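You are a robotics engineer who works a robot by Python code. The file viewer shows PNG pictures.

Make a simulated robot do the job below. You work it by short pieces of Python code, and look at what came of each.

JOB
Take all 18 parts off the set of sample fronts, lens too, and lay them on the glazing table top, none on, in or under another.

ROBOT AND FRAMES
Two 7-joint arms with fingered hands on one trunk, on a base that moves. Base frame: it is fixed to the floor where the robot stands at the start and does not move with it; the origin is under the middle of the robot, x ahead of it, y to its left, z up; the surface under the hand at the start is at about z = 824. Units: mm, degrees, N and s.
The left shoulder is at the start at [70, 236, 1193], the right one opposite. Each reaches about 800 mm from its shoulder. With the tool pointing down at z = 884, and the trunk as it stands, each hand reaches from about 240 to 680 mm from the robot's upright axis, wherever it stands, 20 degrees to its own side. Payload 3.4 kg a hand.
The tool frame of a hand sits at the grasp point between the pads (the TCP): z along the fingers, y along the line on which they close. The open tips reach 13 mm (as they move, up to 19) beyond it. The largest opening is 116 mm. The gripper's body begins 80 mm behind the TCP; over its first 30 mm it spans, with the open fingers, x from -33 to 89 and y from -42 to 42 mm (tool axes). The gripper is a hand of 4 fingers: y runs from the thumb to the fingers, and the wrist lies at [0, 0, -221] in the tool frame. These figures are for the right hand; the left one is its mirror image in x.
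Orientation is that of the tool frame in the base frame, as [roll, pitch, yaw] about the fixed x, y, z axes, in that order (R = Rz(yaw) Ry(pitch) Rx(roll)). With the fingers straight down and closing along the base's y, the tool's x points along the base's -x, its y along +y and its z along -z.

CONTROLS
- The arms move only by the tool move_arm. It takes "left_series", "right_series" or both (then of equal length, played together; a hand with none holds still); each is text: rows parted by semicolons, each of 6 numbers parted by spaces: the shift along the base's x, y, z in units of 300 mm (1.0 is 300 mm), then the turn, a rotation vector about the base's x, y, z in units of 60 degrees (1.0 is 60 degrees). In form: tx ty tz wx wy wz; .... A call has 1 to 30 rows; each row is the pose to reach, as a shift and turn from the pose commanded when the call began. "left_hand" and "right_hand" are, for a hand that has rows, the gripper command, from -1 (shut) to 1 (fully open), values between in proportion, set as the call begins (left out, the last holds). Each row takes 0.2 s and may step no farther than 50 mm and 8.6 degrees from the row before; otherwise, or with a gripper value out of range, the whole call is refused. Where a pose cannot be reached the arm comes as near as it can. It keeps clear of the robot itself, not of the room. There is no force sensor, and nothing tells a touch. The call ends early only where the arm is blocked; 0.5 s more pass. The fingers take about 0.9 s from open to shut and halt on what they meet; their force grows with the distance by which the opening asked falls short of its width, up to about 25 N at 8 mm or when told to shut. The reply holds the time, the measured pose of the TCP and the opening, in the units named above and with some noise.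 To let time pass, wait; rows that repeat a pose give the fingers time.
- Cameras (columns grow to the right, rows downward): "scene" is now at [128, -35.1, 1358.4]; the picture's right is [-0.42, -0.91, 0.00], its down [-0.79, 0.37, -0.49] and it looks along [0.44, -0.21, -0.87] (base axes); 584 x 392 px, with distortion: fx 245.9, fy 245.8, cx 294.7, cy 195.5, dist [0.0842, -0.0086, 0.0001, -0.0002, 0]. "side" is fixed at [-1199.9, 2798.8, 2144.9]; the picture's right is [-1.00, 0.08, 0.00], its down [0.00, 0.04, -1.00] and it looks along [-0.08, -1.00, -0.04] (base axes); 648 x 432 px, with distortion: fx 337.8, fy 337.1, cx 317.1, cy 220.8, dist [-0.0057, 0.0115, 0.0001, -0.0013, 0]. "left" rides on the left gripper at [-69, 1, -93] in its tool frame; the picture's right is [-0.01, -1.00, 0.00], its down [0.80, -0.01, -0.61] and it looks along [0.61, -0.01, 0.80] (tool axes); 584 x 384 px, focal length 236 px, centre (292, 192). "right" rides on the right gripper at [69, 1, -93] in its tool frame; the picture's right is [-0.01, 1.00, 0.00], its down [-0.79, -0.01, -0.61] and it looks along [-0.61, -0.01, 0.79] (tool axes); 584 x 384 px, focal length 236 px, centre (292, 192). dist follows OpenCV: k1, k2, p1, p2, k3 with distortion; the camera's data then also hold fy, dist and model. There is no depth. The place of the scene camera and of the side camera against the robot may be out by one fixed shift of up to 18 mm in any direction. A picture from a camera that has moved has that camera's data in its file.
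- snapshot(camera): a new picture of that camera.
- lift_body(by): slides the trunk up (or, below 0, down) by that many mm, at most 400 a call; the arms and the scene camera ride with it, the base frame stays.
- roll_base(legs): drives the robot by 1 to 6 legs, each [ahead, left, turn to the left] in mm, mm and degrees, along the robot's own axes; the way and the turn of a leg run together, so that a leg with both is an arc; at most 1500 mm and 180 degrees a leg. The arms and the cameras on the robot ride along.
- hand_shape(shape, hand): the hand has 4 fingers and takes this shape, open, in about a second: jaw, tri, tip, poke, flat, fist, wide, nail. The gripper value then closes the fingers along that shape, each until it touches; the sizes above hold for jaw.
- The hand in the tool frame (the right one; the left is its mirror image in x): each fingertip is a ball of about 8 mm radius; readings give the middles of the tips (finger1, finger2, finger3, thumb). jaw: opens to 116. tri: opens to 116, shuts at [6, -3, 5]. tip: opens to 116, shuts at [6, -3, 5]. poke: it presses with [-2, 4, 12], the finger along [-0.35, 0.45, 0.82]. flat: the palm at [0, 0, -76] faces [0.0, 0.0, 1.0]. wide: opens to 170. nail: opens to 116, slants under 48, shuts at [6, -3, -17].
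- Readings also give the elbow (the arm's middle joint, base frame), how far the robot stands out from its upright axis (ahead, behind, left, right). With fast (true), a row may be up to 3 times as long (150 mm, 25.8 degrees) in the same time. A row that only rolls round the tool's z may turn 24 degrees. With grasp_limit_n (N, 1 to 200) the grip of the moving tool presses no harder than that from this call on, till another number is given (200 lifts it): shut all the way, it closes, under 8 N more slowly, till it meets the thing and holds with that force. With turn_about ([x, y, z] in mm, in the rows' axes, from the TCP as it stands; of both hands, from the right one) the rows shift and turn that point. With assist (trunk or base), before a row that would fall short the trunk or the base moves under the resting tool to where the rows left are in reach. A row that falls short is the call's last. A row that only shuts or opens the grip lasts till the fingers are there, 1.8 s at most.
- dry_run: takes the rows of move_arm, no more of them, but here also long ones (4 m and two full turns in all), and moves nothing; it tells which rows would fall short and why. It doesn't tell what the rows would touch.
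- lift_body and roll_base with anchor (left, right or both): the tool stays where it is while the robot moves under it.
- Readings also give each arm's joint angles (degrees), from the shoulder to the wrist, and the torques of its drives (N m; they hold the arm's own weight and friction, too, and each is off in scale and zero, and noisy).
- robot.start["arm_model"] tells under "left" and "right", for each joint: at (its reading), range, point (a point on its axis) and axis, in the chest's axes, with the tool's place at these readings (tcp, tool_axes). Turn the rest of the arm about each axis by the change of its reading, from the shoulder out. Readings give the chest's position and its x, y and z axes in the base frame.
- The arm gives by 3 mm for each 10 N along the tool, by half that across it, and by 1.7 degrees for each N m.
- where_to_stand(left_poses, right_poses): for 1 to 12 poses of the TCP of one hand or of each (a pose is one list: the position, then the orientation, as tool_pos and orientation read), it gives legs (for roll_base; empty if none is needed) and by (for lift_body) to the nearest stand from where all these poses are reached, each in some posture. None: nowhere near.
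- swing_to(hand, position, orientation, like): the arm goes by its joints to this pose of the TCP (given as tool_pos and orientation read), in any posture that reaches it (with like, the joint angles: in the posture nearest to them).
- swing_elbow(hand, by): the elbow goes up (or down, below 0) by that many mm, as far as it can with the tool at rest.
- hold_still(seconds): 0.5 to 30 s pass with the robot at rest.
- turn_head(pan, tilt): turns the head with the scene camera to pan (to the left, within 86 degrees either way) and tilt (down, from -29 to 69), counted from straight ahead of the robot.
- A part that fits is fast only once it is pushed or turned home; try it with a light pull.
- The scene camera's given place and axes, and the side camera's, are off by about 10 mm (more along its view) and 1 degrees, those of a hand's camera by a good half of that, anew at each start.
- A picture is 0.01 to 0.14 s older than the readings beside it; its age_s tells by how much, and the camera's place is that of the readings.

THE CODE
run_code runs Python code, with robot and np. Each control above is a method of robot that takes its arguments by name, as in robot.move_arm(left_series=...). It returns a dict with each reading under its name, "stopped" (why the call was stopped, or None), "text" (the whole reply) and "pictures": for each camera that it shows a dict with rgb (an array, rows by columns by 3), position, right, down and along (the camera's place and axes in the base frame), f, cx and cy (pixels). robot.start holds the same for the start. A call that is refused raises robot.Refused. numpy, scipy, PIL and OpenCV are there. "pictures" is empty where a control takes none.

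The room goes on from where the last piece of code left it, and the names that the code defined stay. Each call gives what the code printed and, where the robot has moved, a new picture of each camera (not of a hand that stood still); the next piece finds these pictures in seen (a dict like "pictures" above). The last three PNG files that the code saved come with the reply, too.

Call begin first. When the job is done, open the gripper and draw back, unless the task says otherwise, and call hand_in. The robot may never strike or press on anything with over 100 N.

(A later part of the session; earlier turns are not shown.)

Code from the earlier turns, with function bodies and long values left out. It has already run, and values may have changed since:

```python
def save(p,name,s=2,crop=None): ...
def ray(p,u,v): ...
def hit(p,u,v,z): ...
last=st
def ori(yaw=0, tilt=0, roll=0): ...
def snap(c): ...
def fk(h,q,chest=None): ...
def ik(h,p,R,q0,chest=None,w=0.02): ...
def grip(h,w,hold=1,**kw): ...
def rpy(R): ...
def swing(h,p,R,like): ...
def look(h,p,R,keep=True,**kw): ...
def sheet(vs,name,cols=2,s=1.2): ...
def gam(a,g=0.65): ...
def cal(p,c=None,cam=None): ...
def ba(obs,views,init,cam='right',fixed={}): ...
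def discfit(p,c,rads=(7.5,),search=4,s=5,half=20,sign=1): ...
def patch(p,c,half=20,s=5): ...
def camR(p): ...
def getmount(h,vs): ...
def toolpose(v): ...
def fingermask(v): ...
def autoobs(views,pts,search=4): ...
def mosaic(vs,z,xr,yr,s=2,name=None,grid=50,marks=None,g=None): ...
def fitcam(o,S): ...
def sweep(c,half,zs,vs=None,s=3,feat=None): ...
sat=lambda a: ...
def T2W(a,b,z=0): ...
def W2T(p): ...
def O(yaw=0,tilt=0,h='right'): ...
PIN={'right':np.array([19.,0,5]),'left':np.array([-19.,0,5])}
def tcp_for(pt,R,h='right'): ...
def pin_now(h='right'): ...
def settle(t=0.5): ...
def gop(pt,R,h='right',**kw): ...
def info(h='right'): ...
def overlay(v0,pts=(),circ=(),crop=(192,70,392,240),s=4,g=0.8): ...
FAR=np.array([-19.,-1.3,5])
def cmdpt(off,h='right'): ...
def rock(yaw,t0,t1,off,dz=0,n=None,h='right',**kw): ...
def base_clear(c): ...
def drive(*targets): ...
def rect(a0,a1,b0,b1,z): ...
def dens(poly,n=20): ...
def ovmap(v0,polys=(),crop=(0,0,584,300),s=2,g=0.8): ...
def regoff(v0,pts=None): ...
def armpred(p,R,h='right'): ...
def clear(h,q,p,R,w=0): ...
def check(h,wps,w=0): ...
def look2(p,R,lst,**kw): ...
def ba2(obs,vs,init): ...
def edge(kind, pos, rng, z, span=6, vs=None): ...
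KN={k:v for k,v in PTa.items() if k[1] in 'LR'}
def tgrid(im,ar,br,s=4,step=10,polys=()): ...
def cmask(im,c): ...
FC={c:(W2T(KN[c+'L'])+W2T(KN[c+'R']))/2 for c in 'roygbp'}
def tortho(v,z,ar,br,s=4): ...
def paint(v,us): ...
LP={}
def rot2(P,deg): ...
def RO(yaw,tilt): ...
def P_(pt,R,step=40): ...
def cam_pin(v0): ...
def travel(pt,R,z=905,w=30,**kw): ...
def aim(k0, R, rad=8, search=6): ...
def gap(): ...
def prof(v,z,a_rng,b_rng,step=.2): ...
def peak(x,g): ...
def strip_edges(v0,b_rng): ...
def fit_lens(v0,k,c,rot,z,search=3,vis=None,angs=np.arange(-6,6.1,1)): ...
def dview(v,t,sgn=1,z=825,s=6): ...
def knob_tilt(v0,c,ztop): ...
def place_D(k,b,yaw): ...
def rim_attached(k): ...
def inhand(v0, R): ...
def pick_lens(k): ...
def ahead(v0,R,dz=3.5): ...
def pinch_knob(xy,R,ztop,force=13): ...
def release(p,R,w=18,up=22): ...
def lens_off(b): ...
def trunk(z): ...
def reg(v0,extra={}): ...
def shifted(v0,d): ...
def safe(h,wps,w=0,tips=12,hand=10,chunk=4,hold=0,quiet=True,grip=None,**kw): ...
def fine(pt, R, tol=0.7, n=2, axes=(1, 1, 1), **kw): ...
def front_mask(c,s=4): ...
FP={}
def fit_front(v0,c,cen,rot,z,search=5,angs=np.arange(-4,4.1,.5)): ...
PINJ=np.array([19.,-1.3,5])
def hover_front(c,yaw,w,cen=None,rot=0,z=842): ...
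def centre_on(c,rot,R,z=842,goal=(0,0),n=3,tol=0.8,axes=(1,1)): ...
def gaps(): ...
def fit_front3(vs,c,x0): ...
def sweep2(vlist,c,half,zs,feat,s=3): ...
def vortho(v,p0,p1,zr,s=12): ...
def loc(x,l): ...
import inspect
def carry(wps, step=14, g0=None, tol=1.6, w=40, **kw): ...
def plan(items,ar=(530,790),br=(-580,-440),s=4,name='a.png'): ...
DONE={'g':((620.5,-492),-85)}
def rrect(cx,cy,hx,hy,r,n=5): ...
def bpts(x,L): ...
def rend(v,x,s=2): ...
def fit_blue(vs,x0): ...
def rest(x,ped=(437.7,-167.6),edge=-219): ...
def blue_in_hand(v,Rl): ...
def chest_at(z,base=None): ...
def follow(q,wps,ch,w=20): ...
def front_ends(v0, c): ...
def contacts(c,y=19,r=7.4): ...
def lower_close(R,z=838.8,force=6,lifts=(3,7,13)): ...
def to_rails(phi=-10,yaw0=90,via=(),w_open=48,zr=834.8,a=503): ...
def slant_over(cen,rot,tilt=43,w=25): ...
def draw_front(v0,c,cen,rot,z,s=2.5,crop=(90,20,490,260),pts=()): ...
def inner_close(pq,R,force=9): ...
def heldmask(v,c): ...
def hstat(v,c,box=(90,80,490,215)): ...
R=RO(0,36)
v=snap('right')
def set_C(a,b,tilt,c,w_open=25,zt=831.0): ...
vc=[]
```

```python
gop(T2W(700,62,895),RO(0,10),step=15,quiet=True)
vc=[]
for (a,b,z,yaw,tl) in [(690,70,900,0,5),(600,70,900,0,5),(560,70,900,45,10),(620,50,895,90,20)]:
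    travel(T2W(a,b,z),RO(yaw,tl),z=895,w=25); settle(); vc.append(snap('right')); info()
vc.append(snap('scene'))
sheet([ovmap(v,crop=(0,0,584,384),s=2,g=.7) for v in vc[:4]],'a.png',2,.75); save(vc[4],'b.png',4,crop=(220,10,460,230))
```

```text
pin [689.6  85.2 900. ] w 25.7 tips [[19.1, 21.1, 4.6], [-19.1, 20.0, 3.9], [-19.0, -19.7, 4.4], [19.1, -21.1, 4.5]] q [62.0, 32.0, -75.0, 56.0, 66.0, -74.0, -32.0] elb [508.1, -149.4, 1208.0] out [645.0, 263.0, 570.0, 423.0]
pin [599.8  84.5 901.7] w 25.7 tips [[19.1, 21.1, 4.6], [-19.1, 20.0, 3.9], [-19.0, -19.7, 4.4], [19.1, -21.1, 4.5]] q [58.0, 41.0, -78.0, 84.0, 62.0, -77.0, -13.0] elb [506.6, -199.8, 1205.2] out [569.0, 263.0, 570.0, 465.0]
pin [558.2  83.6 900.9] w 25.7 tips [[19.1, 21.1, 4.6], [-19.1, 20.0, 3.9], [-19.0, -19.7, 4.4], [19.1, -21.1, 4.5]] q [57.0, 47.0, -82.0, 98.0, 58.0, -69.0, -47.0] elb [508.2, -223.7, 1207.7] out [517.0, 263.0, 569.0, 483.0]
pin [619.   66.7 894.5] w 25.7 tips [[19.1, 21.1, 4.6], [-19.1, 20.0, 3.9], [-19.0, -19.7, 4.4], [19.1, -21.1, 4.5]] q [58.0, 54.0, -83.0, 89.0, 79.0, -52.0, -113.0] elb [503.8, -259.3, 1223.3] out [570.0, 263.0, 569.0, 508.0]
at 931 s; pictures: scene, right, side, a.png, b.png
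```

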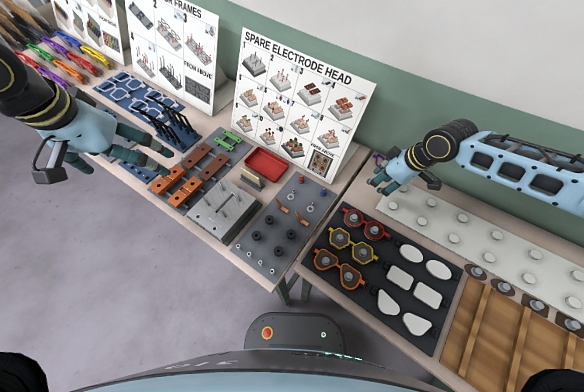

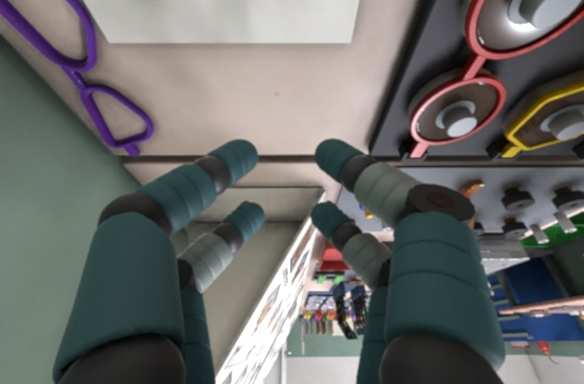

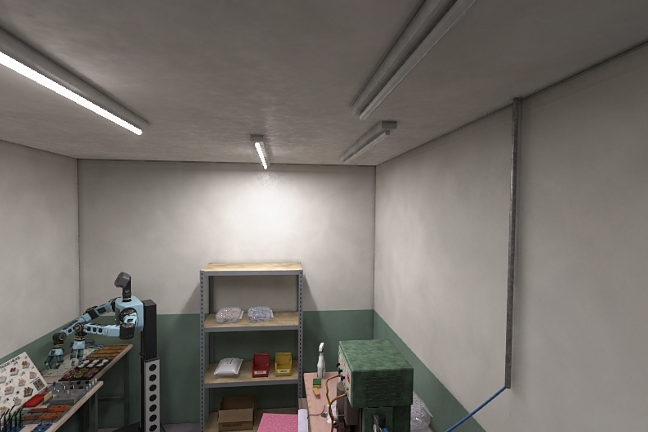

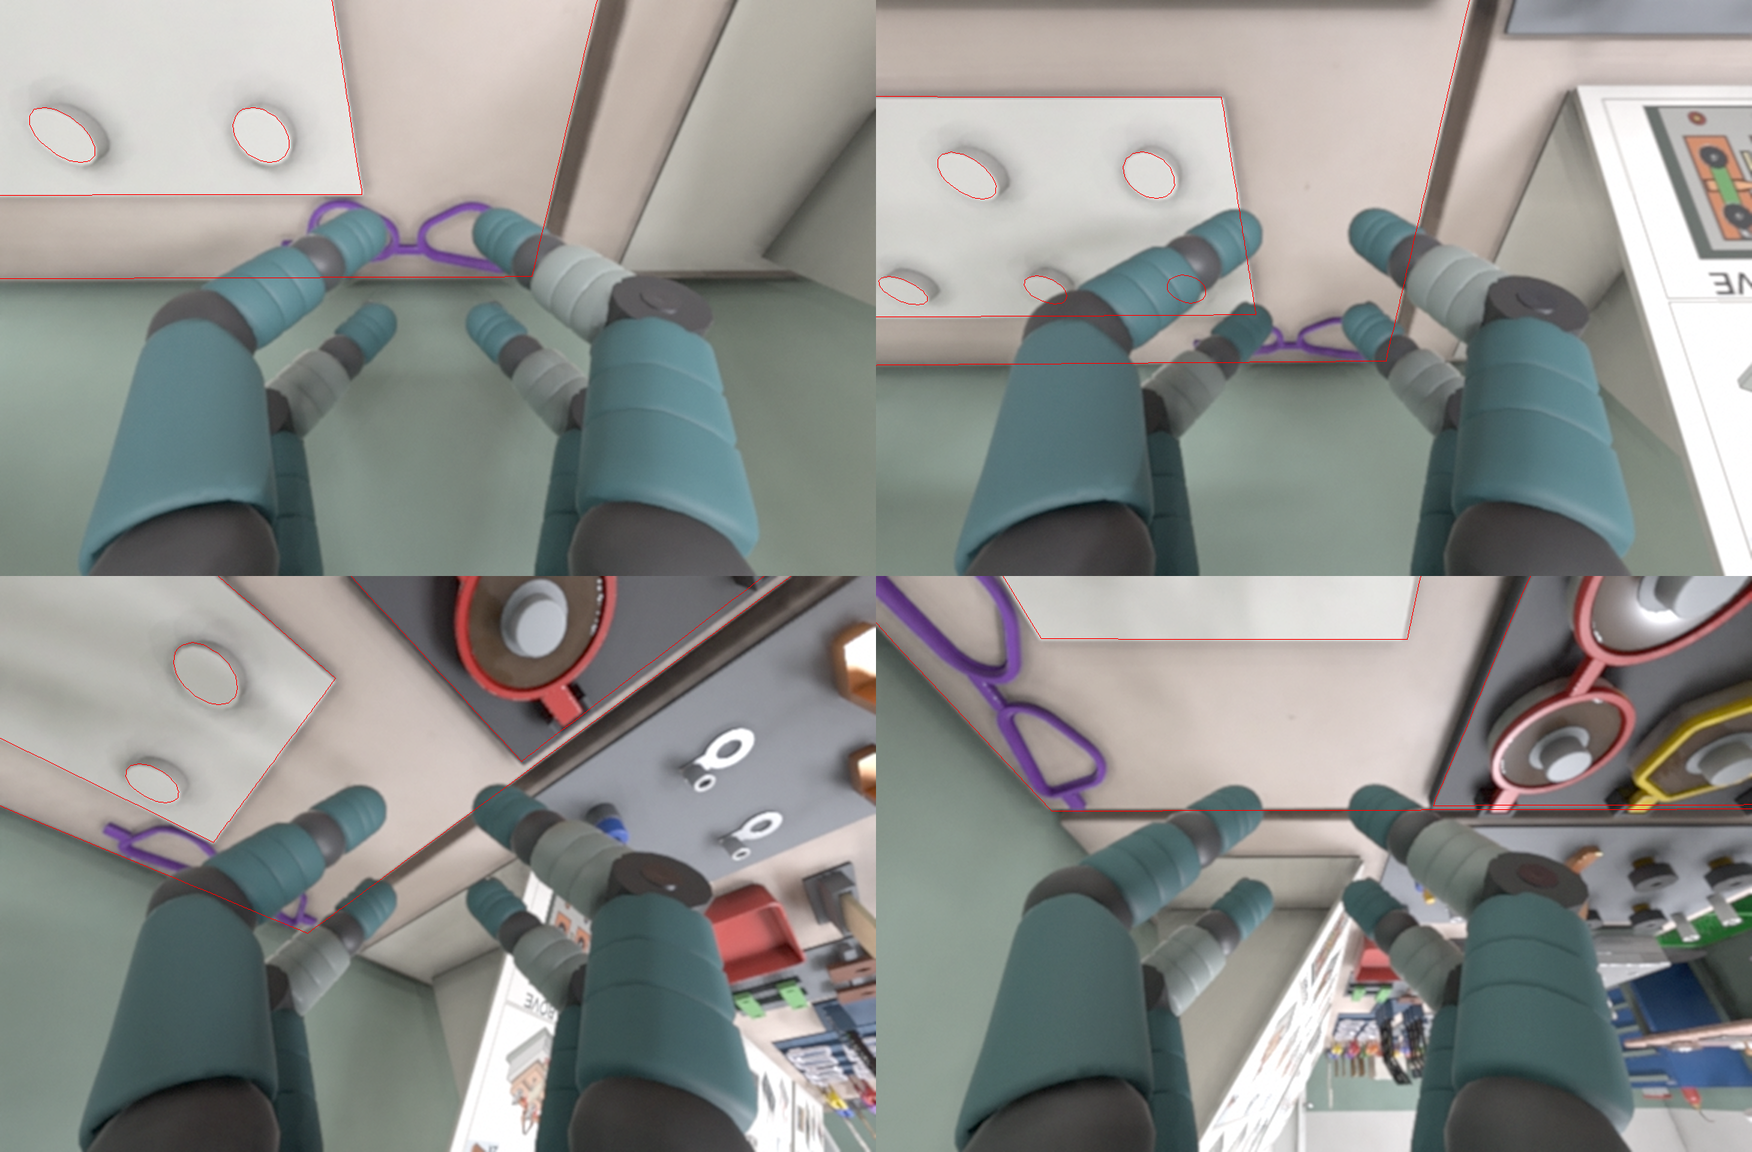

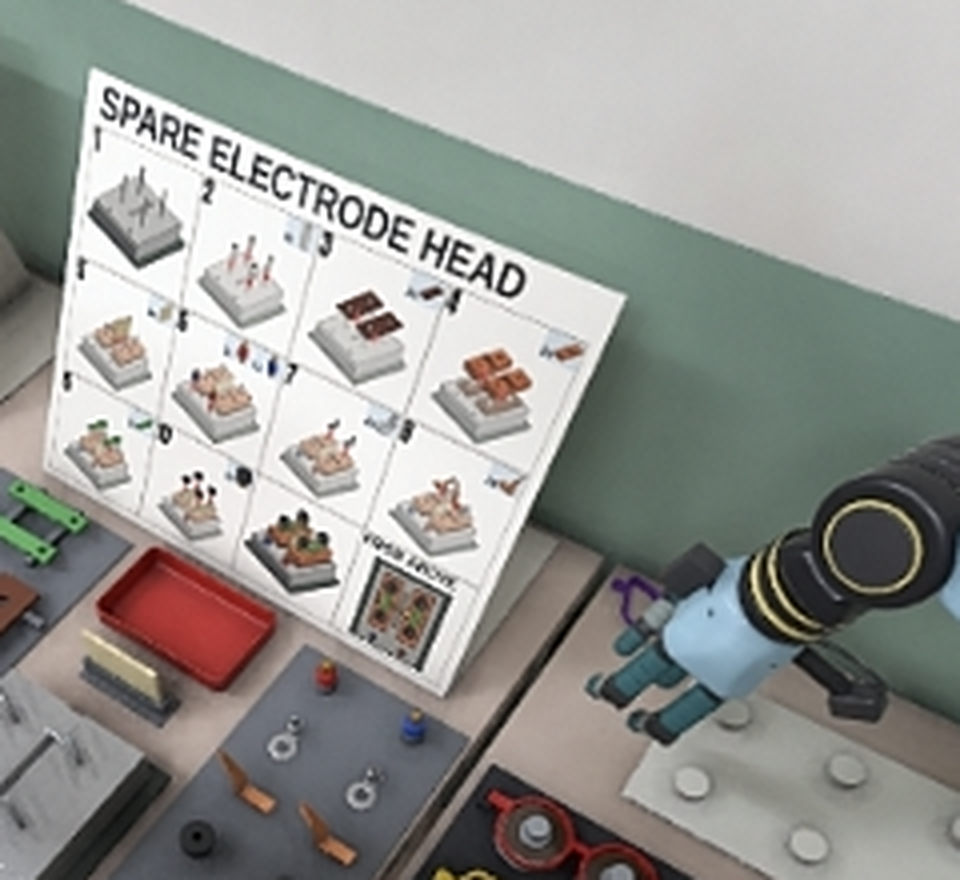

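```python
v=cal(vc[1]); k=2*.75
def uv(x,y,ox=876,oy=0): return ((x-ox)/k-.5,(y-oy)/k-.5)
print('card foot',W2T(hit(v,*uv(1568,92),823)).round(1),'grey board corner',W2T(hit(v,*uv(1506,33),824)).round(1))
v0=cal(vc[0]); print('base plate',W2T(hit(v0,*uv(738,0,0),823)).round(1),W2T(hit(v0,*uv(620,268,0),823)).round(1))
b0=W2T(hit(v,*uv(1568,92),823))[1]
for x,y in ((1600,200),(1660,390),(1720,575)):
    d=ray(v,*uv(x,y)); pT=np.r_[W2T(v['position']),v['position'][2]]; dT=np.r_[W2T(d),d[2]]; s=(b0-pT[1])/dT[1]; print((pT+s*dT).round(1))
vs_=cal(vc[4]); d=ray(vs_,220+626/4,10+295/4); pT=np.r_[W2T(vs_['position']),vs_['position'][2]]; dT=np.r_[W2T(d),d[2]]; print('top corner',(pT+dT*(b0-pT[1])/dT[1]).round(1))
print({k:(np.round(LP[k].min(0),1).tolist(),np.round(LP[k].max(0),1).tolist()) for k in ('rL','rR','yL','yR','oL','oR')})
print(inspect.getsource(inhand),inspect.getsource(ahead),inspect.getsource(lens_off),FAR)
```

```text
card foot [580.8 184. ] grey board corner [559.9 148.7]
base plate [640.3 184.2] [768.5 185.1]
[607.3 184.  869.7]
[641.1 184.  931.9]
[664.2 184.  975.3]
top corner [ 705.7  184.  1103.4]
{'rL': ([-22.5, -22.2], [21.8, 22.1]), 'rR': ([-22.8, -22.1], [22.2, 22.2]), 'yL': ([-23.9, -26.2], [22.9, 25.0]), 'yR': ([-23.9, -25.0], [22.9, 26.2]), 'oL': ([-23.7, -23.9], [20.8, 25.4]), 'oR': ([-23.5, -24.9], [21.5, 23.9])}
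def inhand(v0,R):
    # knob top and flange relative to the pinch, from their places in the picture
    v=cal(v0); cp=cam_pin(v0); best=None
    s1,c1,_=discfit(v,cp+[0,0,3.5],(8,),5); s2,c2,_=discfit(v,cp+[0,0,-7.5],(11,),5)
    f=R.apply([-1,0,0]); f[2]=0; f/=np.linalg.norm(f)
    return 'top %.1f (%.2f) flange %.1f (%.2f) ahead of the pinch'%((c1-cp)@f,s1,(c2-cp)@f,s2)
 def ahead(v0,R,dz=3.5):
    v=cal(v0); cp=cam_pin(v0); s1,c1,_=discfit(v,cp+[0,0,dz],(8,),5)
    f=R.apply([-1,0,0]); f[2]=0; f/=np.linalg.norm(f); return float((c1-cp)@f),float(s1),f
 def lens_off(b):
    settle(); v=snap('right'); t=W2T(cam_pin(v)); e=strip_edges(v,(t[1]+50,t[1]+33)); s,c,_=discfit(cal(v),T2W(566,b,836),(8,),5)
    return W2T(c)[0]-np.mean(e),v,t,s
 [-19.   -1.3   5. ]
at 931 s; pictures: none, as the robot has not moved
```

```python
from scipy.optimize import minimize
import itertools
DIRS=np.radians(np.arange(0,360,5)); U=np.c_[np.cos(DIRS),np.sin(DIRS)]
def sup(P): return (np.asarray(P)@U.T).max(0)
def sep(hA,cA,hB,cB): return (U@(np.array(cB)-cA)-hA-np.roll(hB,36)).max()
LR={k:rot2(LP[k],-90 if k[1]=='R' else 90) for k in ('rL','rR','yL','yR','oL','oR')}; HS={k:sup(P) for k,P in LR.items()}
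rc=lambda a0,a1,b0,b1:np.array([(a0,b0),(a1,b0),(a1,b1),(a0,b1)],float)
PF=rot2(FP['p'],-2)+(745.5,57)
OB=[sup(rc(582.4,718.3,-465,35)),sup(rc(325,549,-220,121)),sup(PF[PF[:,1]>57]),sup(PF[PF[:,1]<57])]
res=[]
for order in [('rR','rL','yR','yL','oR','oL'),('rR','yR','yL','rL','oR','oL'),('rR','yR','yL','rL','oL','oR'),('yR','rR','rL','yL','oR','oL'),('rR','rL','oR','yR','yL','oL'),('rR','yR','oR','rL','yL','oL'),('rR','yR','oL','rL','yL','oR')]:
  for st in (-6,6):
    x0=np.r_[np.array([(578+55*(i//2)+(st if i%2 else -st),60+49*(i%2)) for i in range(6)],float).ravel(),1]
    def con(x):
        C=x[:12].reshape(6,2); o=[sep(HS[order[i]],C[i],HS[order[j]],C[j])-x[12] for i in range(6) for j in range(i)]
        o+=[sep(h,np.zeros(2),HS[order[i]],C[i])-x[12] for i in range(6) for h in OB]+[131.3-C[i,1]-HS[order[i]][18] for i in range(6)]
        return np.array(o)
    r=minimize(lambda x:-x[12],x0,constraints=dict(type='ineq',fun=con),method='SLSQP'); res.append((round(r.x[12],1),order,r.x[:12].reshape(6,2).round(1).tolist()))
res.sort(reverse=True)
for r in res[:5]: print(r)
g_,order,C=res[0]; LAY=dict(zip(order,C))
im=plan([('p',(745.5,57),-2)],(530,790),(0,150),4); save(tgrid(im,(530,790),(0,150),4,0,polys=[LR[k]+LAY[k] for k in LAY]),'a.png',1)
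```

```text
(np.float64(4.3), ('rR', 'yR', 'yL', 'rL', 'oR', 'oL'), [[575.4, 60.5], [597.6, 107.4], [629.9, 63.2], [654.9, 109.5], [685.8, 61.0], [706.8, 110.5]])
(np.float64(4.3), ('rR', 'yR', 'oR', 'rL', 'yL', 'oL'), [[602.9, 61.5], [578.3, 107.4], [654.2, 60.7], [630.9, 109.0], [703.2, 63.1], [682.7, 109.5]])
(np.float64(4.2), ('rR', 'rL', 'oR', 'yR', 'yL', 'oL'), [[575.3, 60.4], [584.0, 109.0], [626.6, 60.7], [643.7, 107.4], [675.8, 63.1], [706.9, 110.5]])
(np.float64(4.0), ('rR', 'yR', 'oR', 'rL', 'yL', 'oL'), [[575.1, 60.2], [596.0, 107.4], [628.0, 60.5], [651.0, 109.0], [676.7, 62.9], [707.1, 110.5]])
(np.float64(3.4), ('rR', 'yR', 'yL', 'rL', 'oL', 'oR'), [[574.5, 59.4], [590.0, 107.4], [624.8, 62.3], [644.5, 109.5], [682.0, 62.1], [694.9, 107.8]])
at 931 s; pictures: a.png
```

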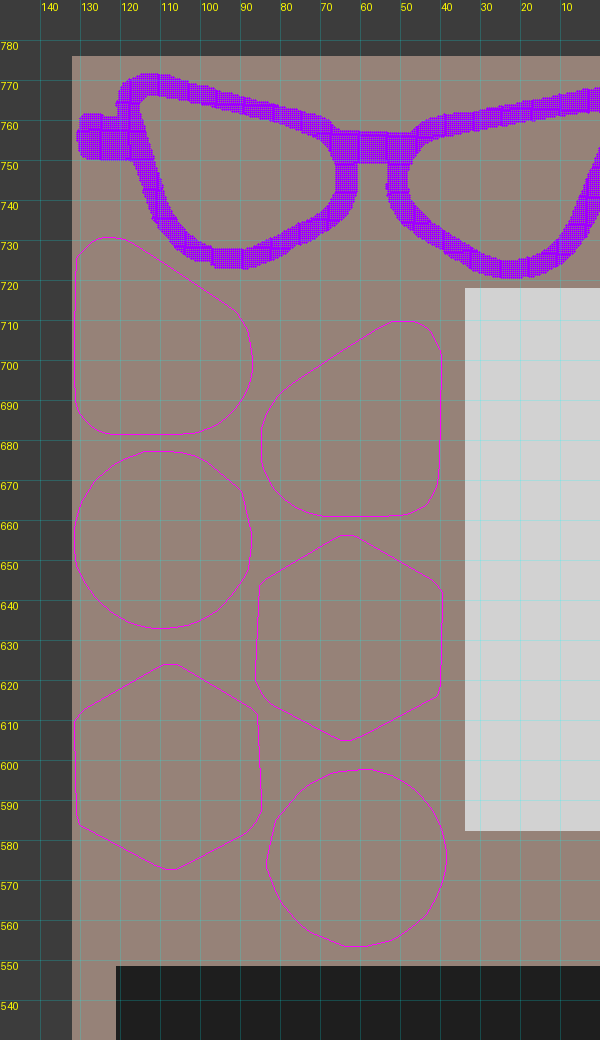

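```python
PIN['right']=PINJ
ok=pick_lens('rR'); info()
```

```text
aim score 0.98 seen-map [0.8 0.6] move [1.8 1.5]
knob ahead -1.0 (1.00)
gap 25.2 [[18.9, 12.5, 4.1], [-19.5, 5.4, 4.2], [-19.9, -6.2, 4.0], [18.2, -12.7, 4.0]] pin [510.3  21.6 851.3] top -1.4 (0.72) flange 4.5 (0.53) ahead of the pinch
rim share on the held lens 0.18
gap 28.1 top -2.6 (0.72) flange 4.1 (0.53) ahead of the pinch
ok True
pin [511.1  20.  892. ] w 8.6 tips [[19.1, 14.5, 4.0], [-18.9, 4.7, 4.0], [-19.2, -7.0, 4.0], [17.3, -13.6, 4.2]] q [57.0, 56.0, -89.0, 110.0, 62.0, -68.0, -88.0] elb [502.4, -265.8, 1226.1] out [455.0, 263.0, 569.0, 511.0]
at 944 s; pictures: scene, right, side, c.png, a.png
```

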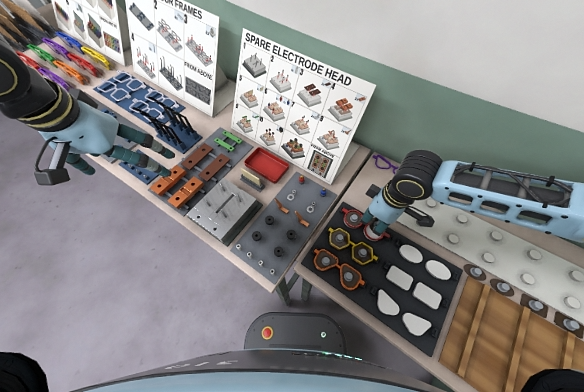

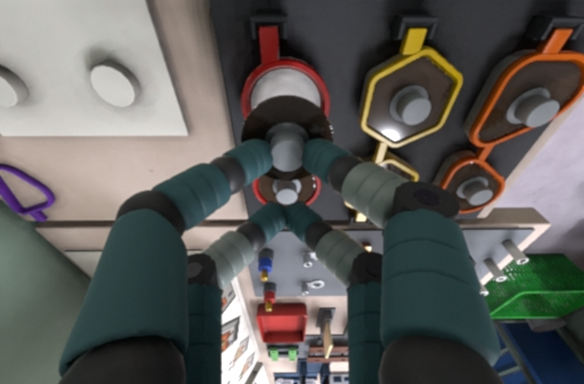

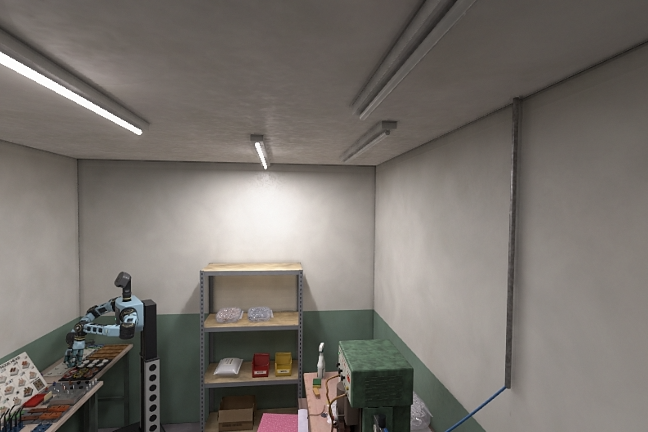

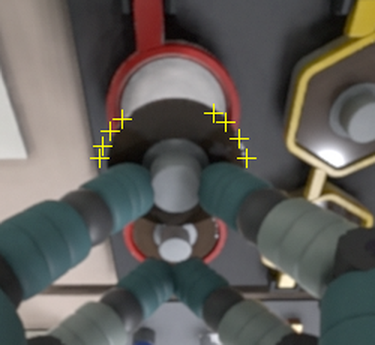

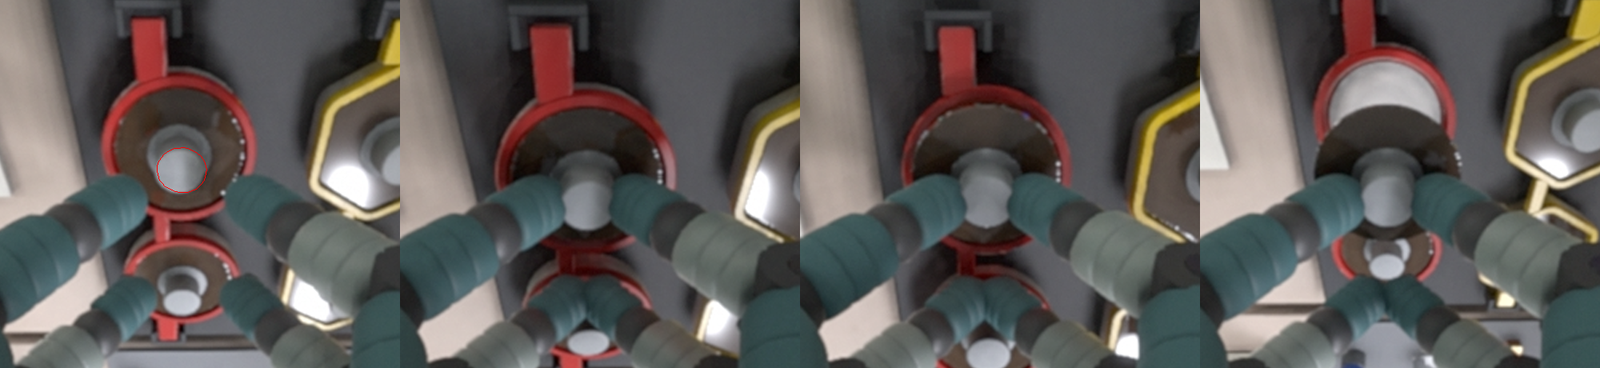

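```python
def place_A(k,tilt=4,zt=832.4):
    a,b=LAY[k]; R=RO(0,tilt); g0=gap()
    p=cmdpt(PINJ); t=W2T(p); y0=90 if k[1]=='R' else -90
    carry([((t[0]+a)/2,(t[1]+b)/2,884,RO(y0/2,4)),(a,b,878,R),(a,b,843,R)],step=16,w=10,tol=3.2,wrist=5)
    gop(T2W(a,b,841),R,step=3,hold=2,quiet=True); settle(); v=snap('right'); cp=cam_pin(v); d,n=reg(v)
    fl=fit_lens(v,k,W2T(cp),-y0,cp[2]-9.3,search=3,vis=lambda Q:Q[:,0]<-4,angs=np.arange(-4,4.1,1))
    print('reg',d.round(1),n,'pin',W2T(cp).round(1),cp[2].round(1),'lens',round(fl[0],2),fl[1].round(1),fl[2],inhand(v,R))
    c=fl[1]-W2T(d) if fl[0]>0.35 else W2T(cp-d); e=np.clip(np.array([a,b])-c,-2.5,2.5); print('shift',e.round(1))
    tg=T2W(a+e[0],b+e[1],zt+np.clip(841-(cp[2]+pin_now()[2])/2,-1.5,1.5))
    gop(tg+[0,0,4],R,step=3,quiet=True); gop(tg,R,step=2,hold=2,quiet=True); v1=snap('right')
    release(tg,R,21,up=30); v2=snap('right'); d,n=reg(v2); print('after',knob_tilt(shifted(v2,-d) if 0 else v2,tg,837.5),d.round(1),n)
    sheet([overlay(x,s=2,crop=(120,0,460,260)) for x in (v,v1,v2)],'a.png',3,.8)
    save(tgrid(gam(tortho(cal(v2),824,(545,745),(20,150),4),.8),(545,745),(20,150),4,10,polys=[LR[k]+LAY[k]]),'b.png',1); return v2
v2=place_A('rR')
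```

```text
(np.float64(543.2531006828142), np.float64(34.45632426777205), 884) [28.1 11.7] [56, 50, -84, 99, 62, -71, -49]
(575.4, 60.5, 878) [28.1 11.7] [55, 43, -80, 87, 61, -74, -10]
(575.4, 60.5, 843) [28.1 11.7] [52, 40, -80, 81, 59, -70, -12]
reg [ 0.3  1.7 -0.3] 1 pin [576.5  59.8] 841.3 lens 0.78 [574.9  60.8] -93.0 top -3.2 (0.78) flange -3.4 (0.51) ahead of the pinch
shift [0.8 1.4]
after (0.98, array([572.7,  64. ]), 0.96, array([573.7,  64.2])) [-0.2  0.1 -0. ] 1
at 958 s; pictures: scene, right, side, a.png, b.png
```

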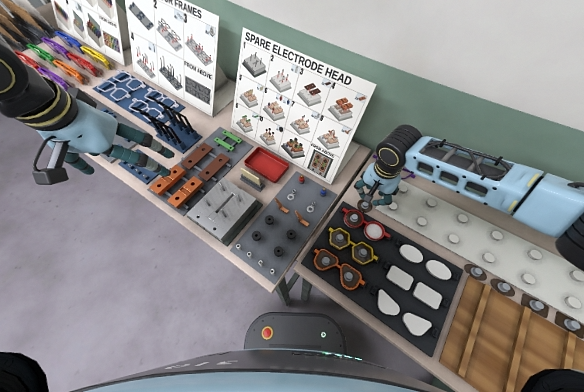

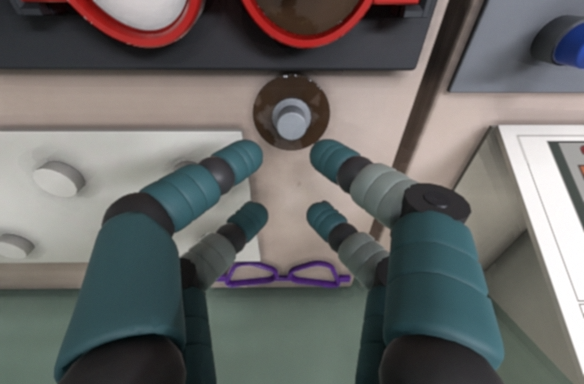

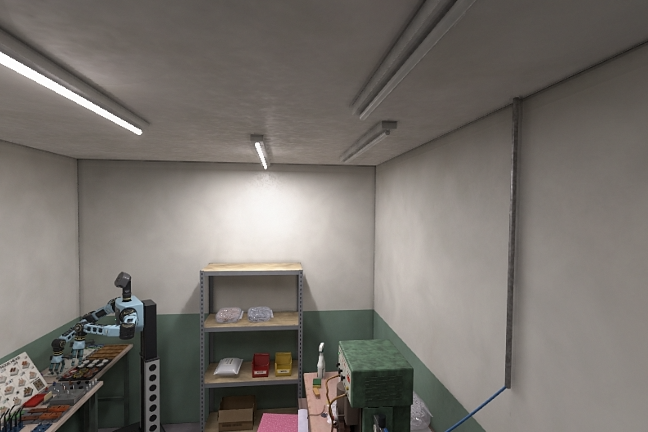

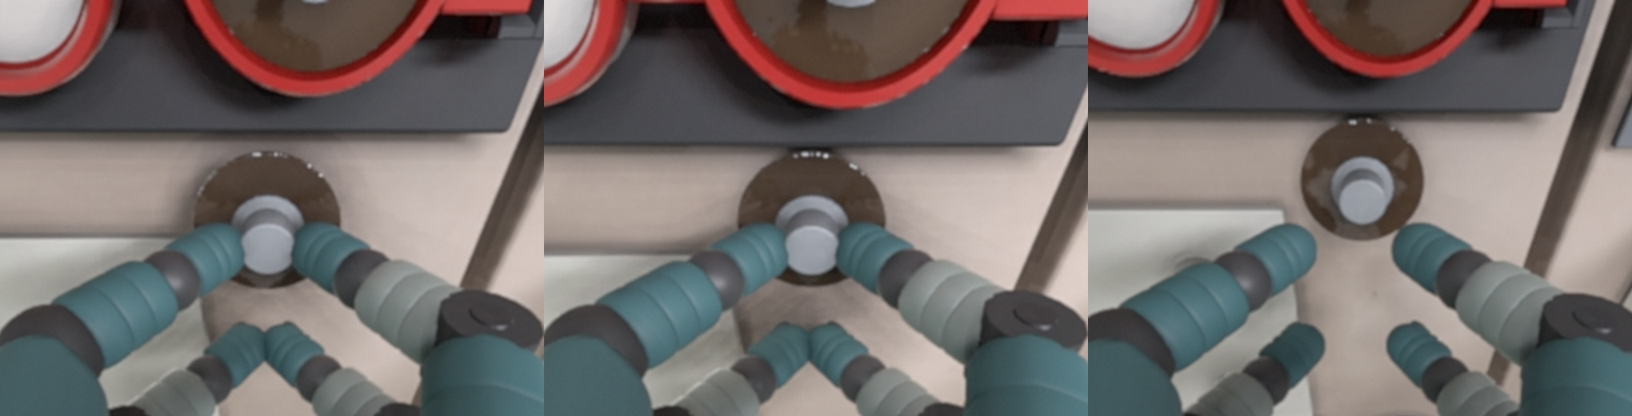

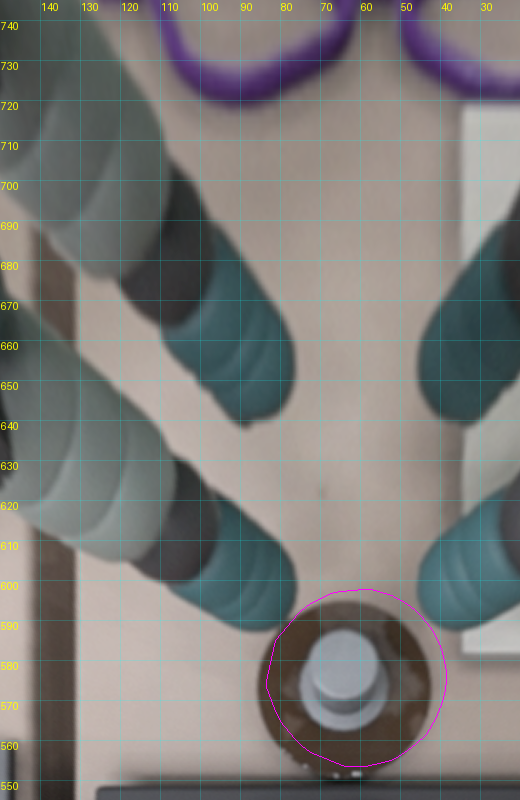

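```python
FIX={}
def relay(k,c,rot=None):
    FIX[k]=(np.array(c,float),rot2(LP[k],rot if rot is not None else (-90 if k[1]=='R' else 90))); LAY[k]=list(c)
    rest_=[j for j in LAY if j not in FIX]; n=len(rest_)
    if not n: return
    def con(x):
        C=x[:-1].reshape(n,2); o=[sep(HS[rest_[i]],C[i],HS[rest_[j]],C[j])-x[-1] for i in range(n) for j in range(i)]
        o+=[sep(h,np.zeros(2),HS[rest_[i]],C[i])-x[-1] for i in range(n) for h in OB]+[131.3-C[i,1]-HS[rest_[i]][18] for i in range(n)]
        o+=[sep(sup(P),c_,HS[rest_[i]],C[i])-x[-1] for i in range(n) for c_,P in FIX.values()]
        return np.array(o)
    x0=np.r_[np.ravel([LAY[j] for j in rest_]),1]; r=minimize(lambda x:-x[-1]+1e-3*((x-x0)[:-1]**2).sum(),x0,constraints=dict(type='ineq',fun=con),method='SLSQP')
    for j,c_ in zip(rest_,r.x[:-1].reshape(n,2)): LAY[j]=c_.round(1).tolist()
    print('gap %.1f'%r.x[-1],LAY)
relay('rR',(573.2,64))
ok=pick_lens('yR'); info()
```

```text
gap 4.0 {'rR': [573.2, 64], 'yR': [600.3, 107.4], 'yL': [631.8, 62.8], 'rL': [655.6, 109.5], 'oR': [686.9, 61.0], 'oL': [707.2, 110.5]}
aim score 0.98 seen-map [0.8 2. ] move [0.5 2. ]
knob ahead -1.6 (0.98)
knob ahead -0.8 (0.98)
gap 26.5 [[19.8, 13.2, 3.7], [-19.0, 5.0, 3.0], [-19.2, -4.6, 2.6], [17.5, -13.3, 3.5]] pin [438.   14.5 850.6] top -0.8 (0.68) flange 5.1 (0.47) ahead of the pinch
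rim share on the held lens 0.04
gap 26.3 top -0.4 (0.75) flange 4.9 (0.48) ahead of the pinch
ok True
pin [436.1  16.3 890.4] w 9.6 tips [[19.8, 13.2, 3.7], [-19.1, 6.0, 4.5], [-19.1, -6.6, 4.0], [18.0, -13.1, 3.5]] q [55.0, 56.0, -93.0, 122.0, 54.0, -70.0, -74.0] elb [498.1, -269.0, 1215.3] out [440.0, 263.0, 569.0, 507.0]
at 976 s; pictures: scene, right, side, c.png, a.png
```

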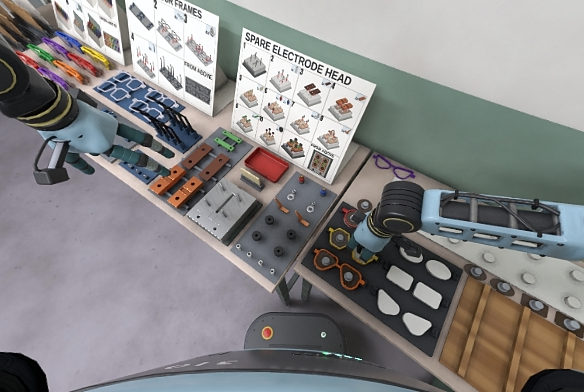

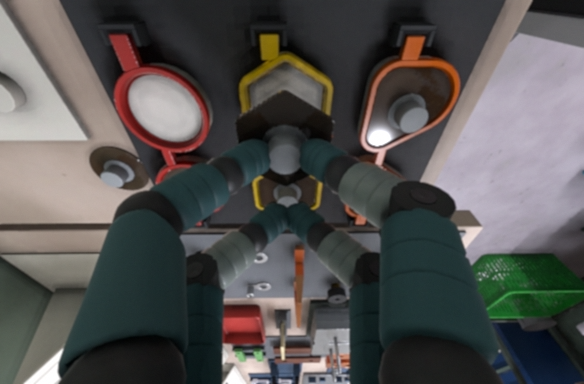

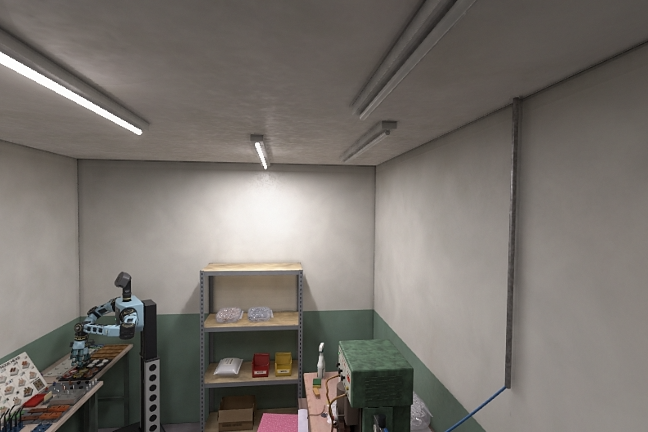

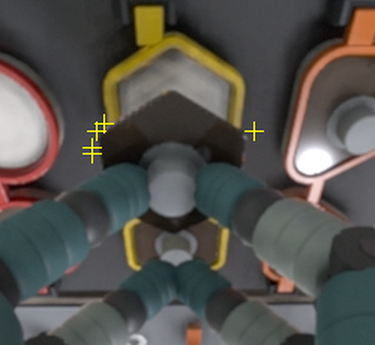

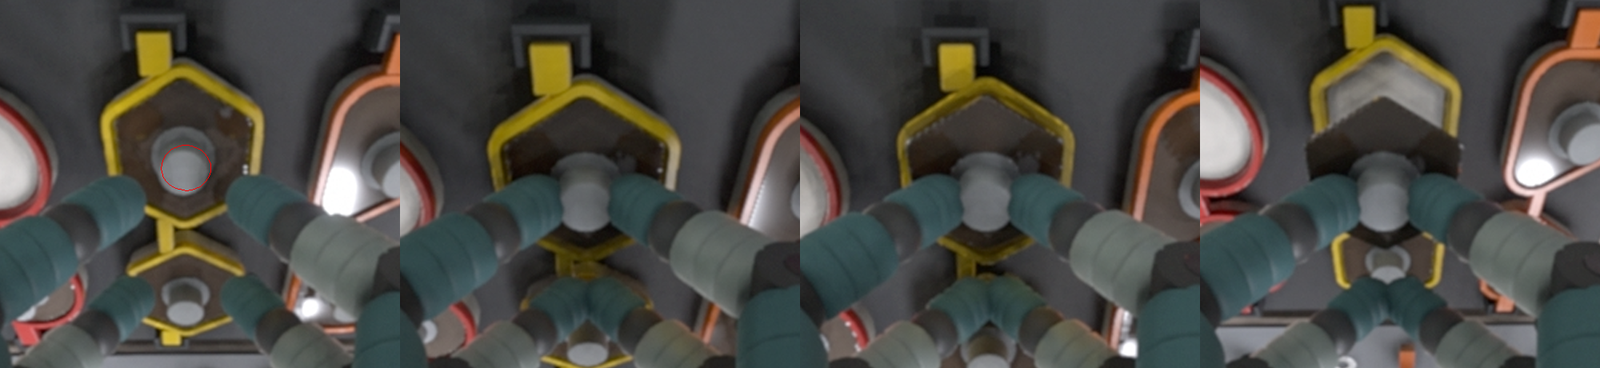

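```python
def place_A(k,tilt=4,zt=832.8):
    a,b=LAY[k]; R=RO(0,tilt)
    p=cmdpt(PINJ); t=W2T(p); y0=90 if k[1]=='R' else -90
    carry([((t[0]+a)/2,min((t[1]+b)/2,70),885,RO(y0/2,4)),(a,min(b,85),878,R),(a,b,843,R)],step=16,w=10,tol=3.2,wrist=5)
    tg=T2W(a+0.7,b,837); gop(tg,R,step=3,hold=2,quiet=True)
    for it in range(2):
        settle(); v=snap('right'); cp=cam_pin(v); c0=W2T(cp)
        fl=fit_lens(v,k,c0,-y0,cp[2]-9.8,search=3.5,vis=lambda Q:Q[:,0]<-4,angs=np.arange(-4,4.1,1)); s1,c1,_=discfit(cal(v),cp+[0,0,3.5],(8,),5)
        c=(fl[1]+W2T(c1))/2 if fl[0]>0.4 and s1>.6 else (fl[1] if fl[0]>.4 else c0); e=np.clip(np.array([a,b])-c,-3,3)
        print('pin',c0.round(1),cp[2].round(1),'lens',round(fl[0],2),fl[1].round(1),fl[2],'top',W2T(c1).round(1),'shift',e.round(1))
        if np.linalg.norm(e)<1.0: break
        tg=tg+T2W(*e)*(1 if it==0 else .5); gop(tg,R,hold=1,quiet=True)
    tg[2]=zt+np.clip(837-(cp[2]+pin_now()[2])/2,-1.5,1.5)
    gop(tg,R,step=2,hold=2,quiet=True); v1=snap('right')
    release(tg,R,21,up=32); v2=snap('right'); kt=knob_tilt(v2,tg,837.5); fl=fit_lens(v2,k,kt[3],-y0,823.6,search=2,vis=lambda Q:Q[:,0]<12); print('after',kt,fl)
    sheet([overlay(x,s=2,crop=(120,0,460,260)) for x in (v,v1,v2)],'a.png',3,.8)
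    save(tgrid(gam(tortho(cal(v2),824,(545,745),(20,150),4),.8),(545,745),(20,150),4,10,polys=[LR[k]+LAY[k]]),'b.png',1); return kt,fl
kt,fl=place_A('yR')
```

```text
(np.float64(518.3253790210745), np.float64(56.32807969065175), 885) [26.3 12.6] [56, 45, -85, 100, 59, -73, -43]
(600.3, 85, 878) [26.3 12.6] [56, 36, -77, 76, 61, -75, -15]
(600.3, 107.4, 843) [27.7 12.6] [54, 28, -77, 65, 60, -71, -18]
pin [601.4 107.2] 837.1 lens 0.77 [601.9 105.7] -90.0 top [600.6 107. ] shift [-0.9  1.1]
pin [600.4 107.6] 836.6 lens 0.78 [600.9 106.1] -90.0 top [599.4 107.4] shift [0.1 0.7]
after (0.99, array([598.6, 105.9]), 0.99, array([599.6, 106.1])) (0.7076505017468874, array([600.2, 105.3]), np.float64(-92.0))
at 991 s; pictures: scene, right, side, a.png, b.png
```

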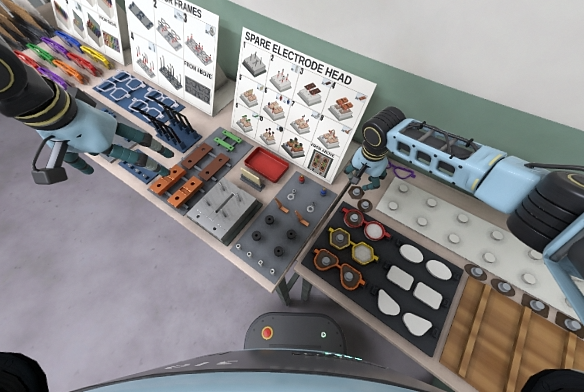

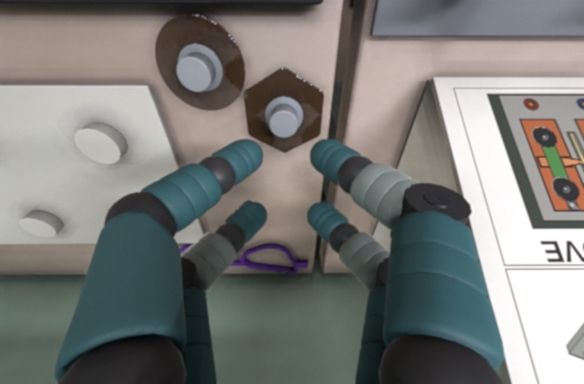

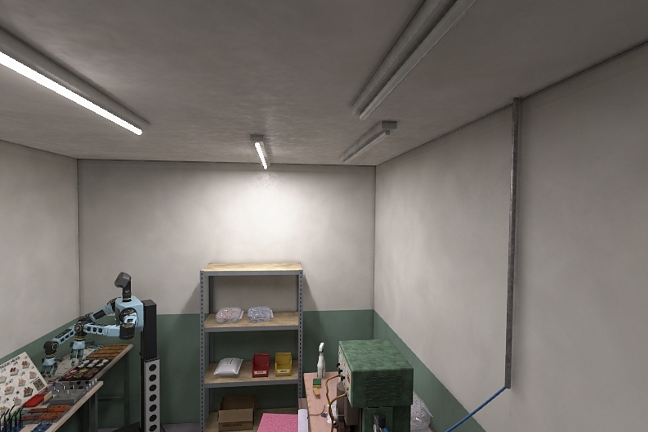

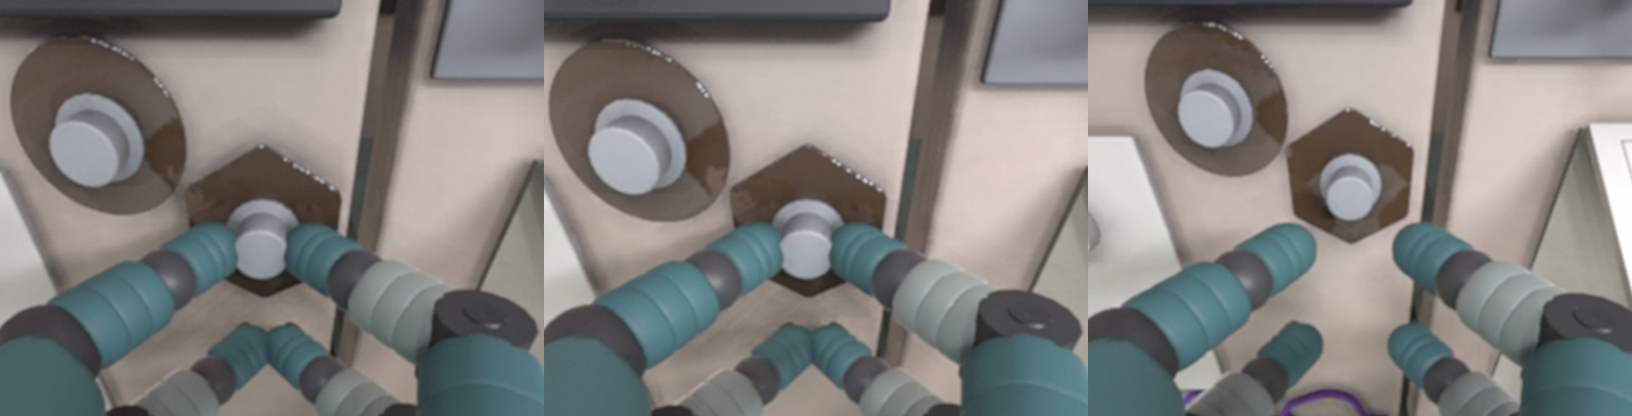

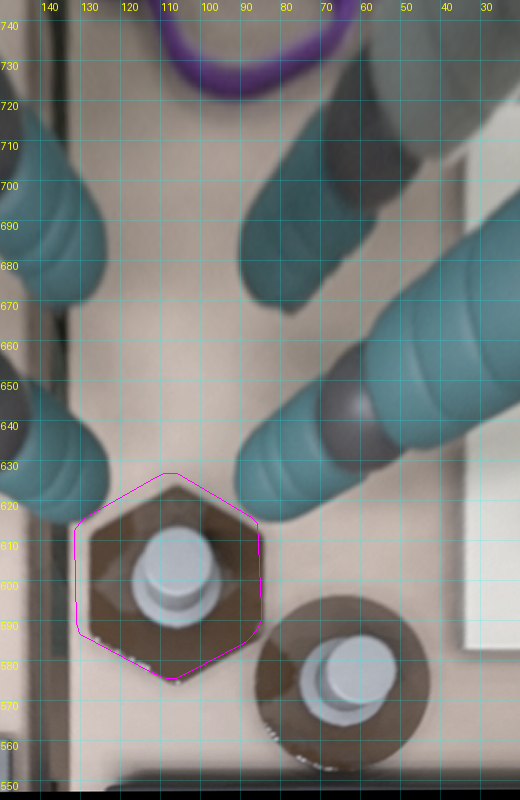

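```python
hexa=25.1*np.c_[np.sin(np.radians(np.arange(0,360,60))),np.cos(np.radians(np.arange(0,360,60)))]
for k in ('yL','yR'):
    LP[k]=hexa.copy(); LR[k]=rot2(hexa,90); HS[k]=sup(LR[k])
relay('yR',(599.3,106))
ok=pick_lens('yL'); info()
```

```text
gap 5.1 {'rR': [573.2, 64], 'yR': [599.3, 106], 'yL': [630.0, 61.9], 'rL': [653.0, 109.5], 'oR': [686.9, 61.6], 'oL': [705.7, 110.5]}
aim score 0.98 seen-map [-0.6  0.8] move [-0.2  3. ]
knob ahead -0.4 (0.99)
gap 26.6 [[18.3, 14.8, 4.7], [-19.3, 4.7, 4.3], [-18.9, -6.1, 4.0], [18.5, -11.8, 3.7]] pin [431.5  85.6 850.5] top 0.2 (0.72) flange 4.9 (0.40) ahead of the pinch
rim share on the held lens 1.00
gap 27.0 top 0.6 (0.78) flange 4.1 (0.36) ahead of the pinch
ok False
pin [432.9  85.3 893. ] w 6.4 tips [[18.9, 14.7, 5.2], [-18.3, 4.1, 2.9], [-19.2, -8.0, 4.2], [17.8, -12.3, 5.2]] q [39.0, 39.0, -71.0, 112.0, 50.0, -93.0, 100.0] elb [469.1, -218.9, 1147.9] out [440.0, 263.0, 570.0, 456.0]
at 1006 s; pictures: scene, right, side, c.png, a.png
```

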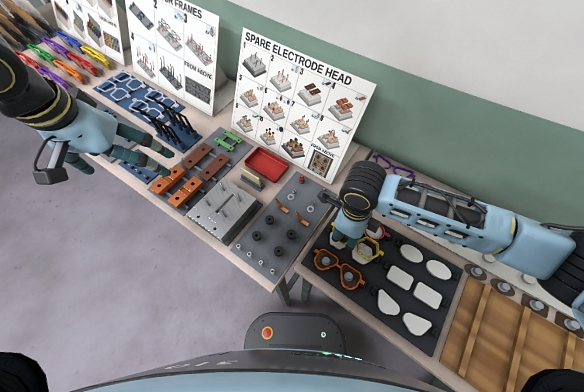

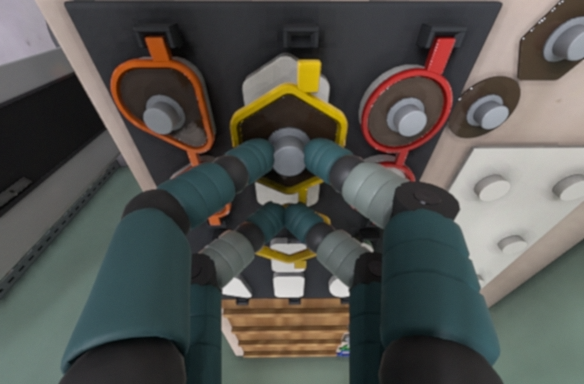

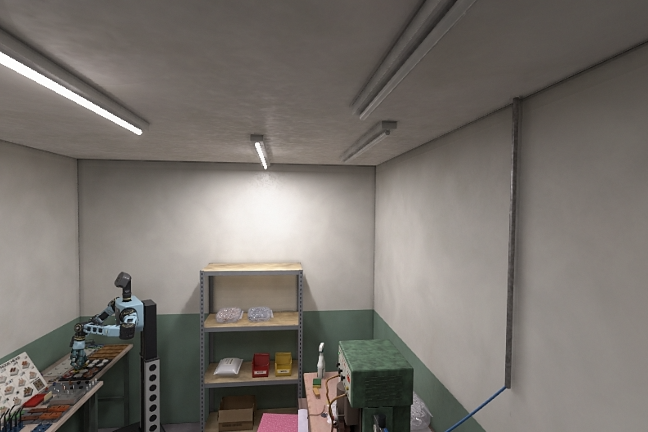

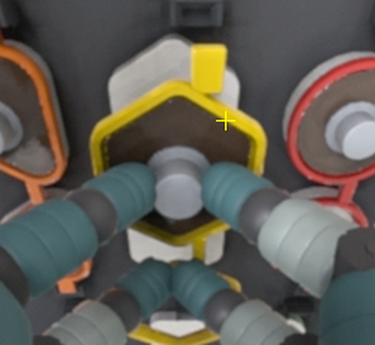

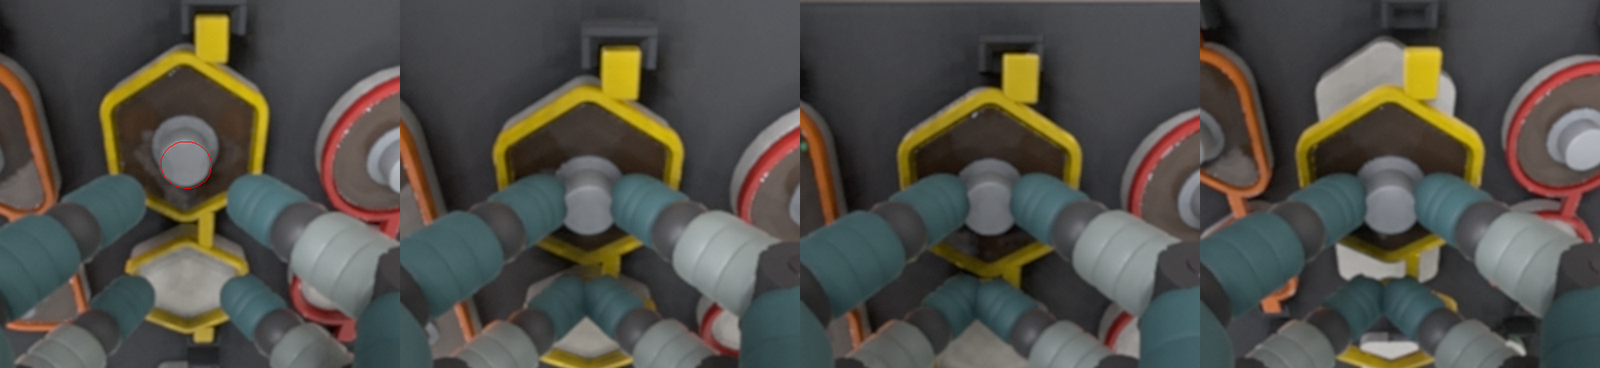

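```python
p=cmdpt(PINJ); print(W2T(p),p[2],W2T(KN['yL']))
R=RO(-90,-2); ims=[]
for z in (868,858,853):
    gop([p[0],p[1],z],R,step=6 if z>860 else 3,hold=1,quiet=True); settle(); v=snap('right'); ims.append(overlay(v,s=2,crop=(170,0,420,290)))
    print(z,gaps(),W2T(cam_pin(v)).round(1),cam_pin(v)[2].round(1),fit_front(v,'y',FC['y'],0,cam_pin(v)[2]-10))
sheet(ims,'a.png',3,1)
```

```text
[435.40113159  75.15035787] 891.7724498766482 [435.56096781  72.66008308]
868 (27.7, 12.8) [434.6  73.9] 867.0 (0.27, array([435.18581858,  38.69639798]), -1.5)
858 (27.7, 12.8) [434.8  73.4] 856.7 (0.29, array([438.18581858,  38.69639798]), 1.5)
853 (25.3, 10.7) [434.6  74.1] 852.8 (0.42, array([436.18581858,  38.69639798]), -0.5)
at 1012 s; pictures: scene, right, side, a.png
```

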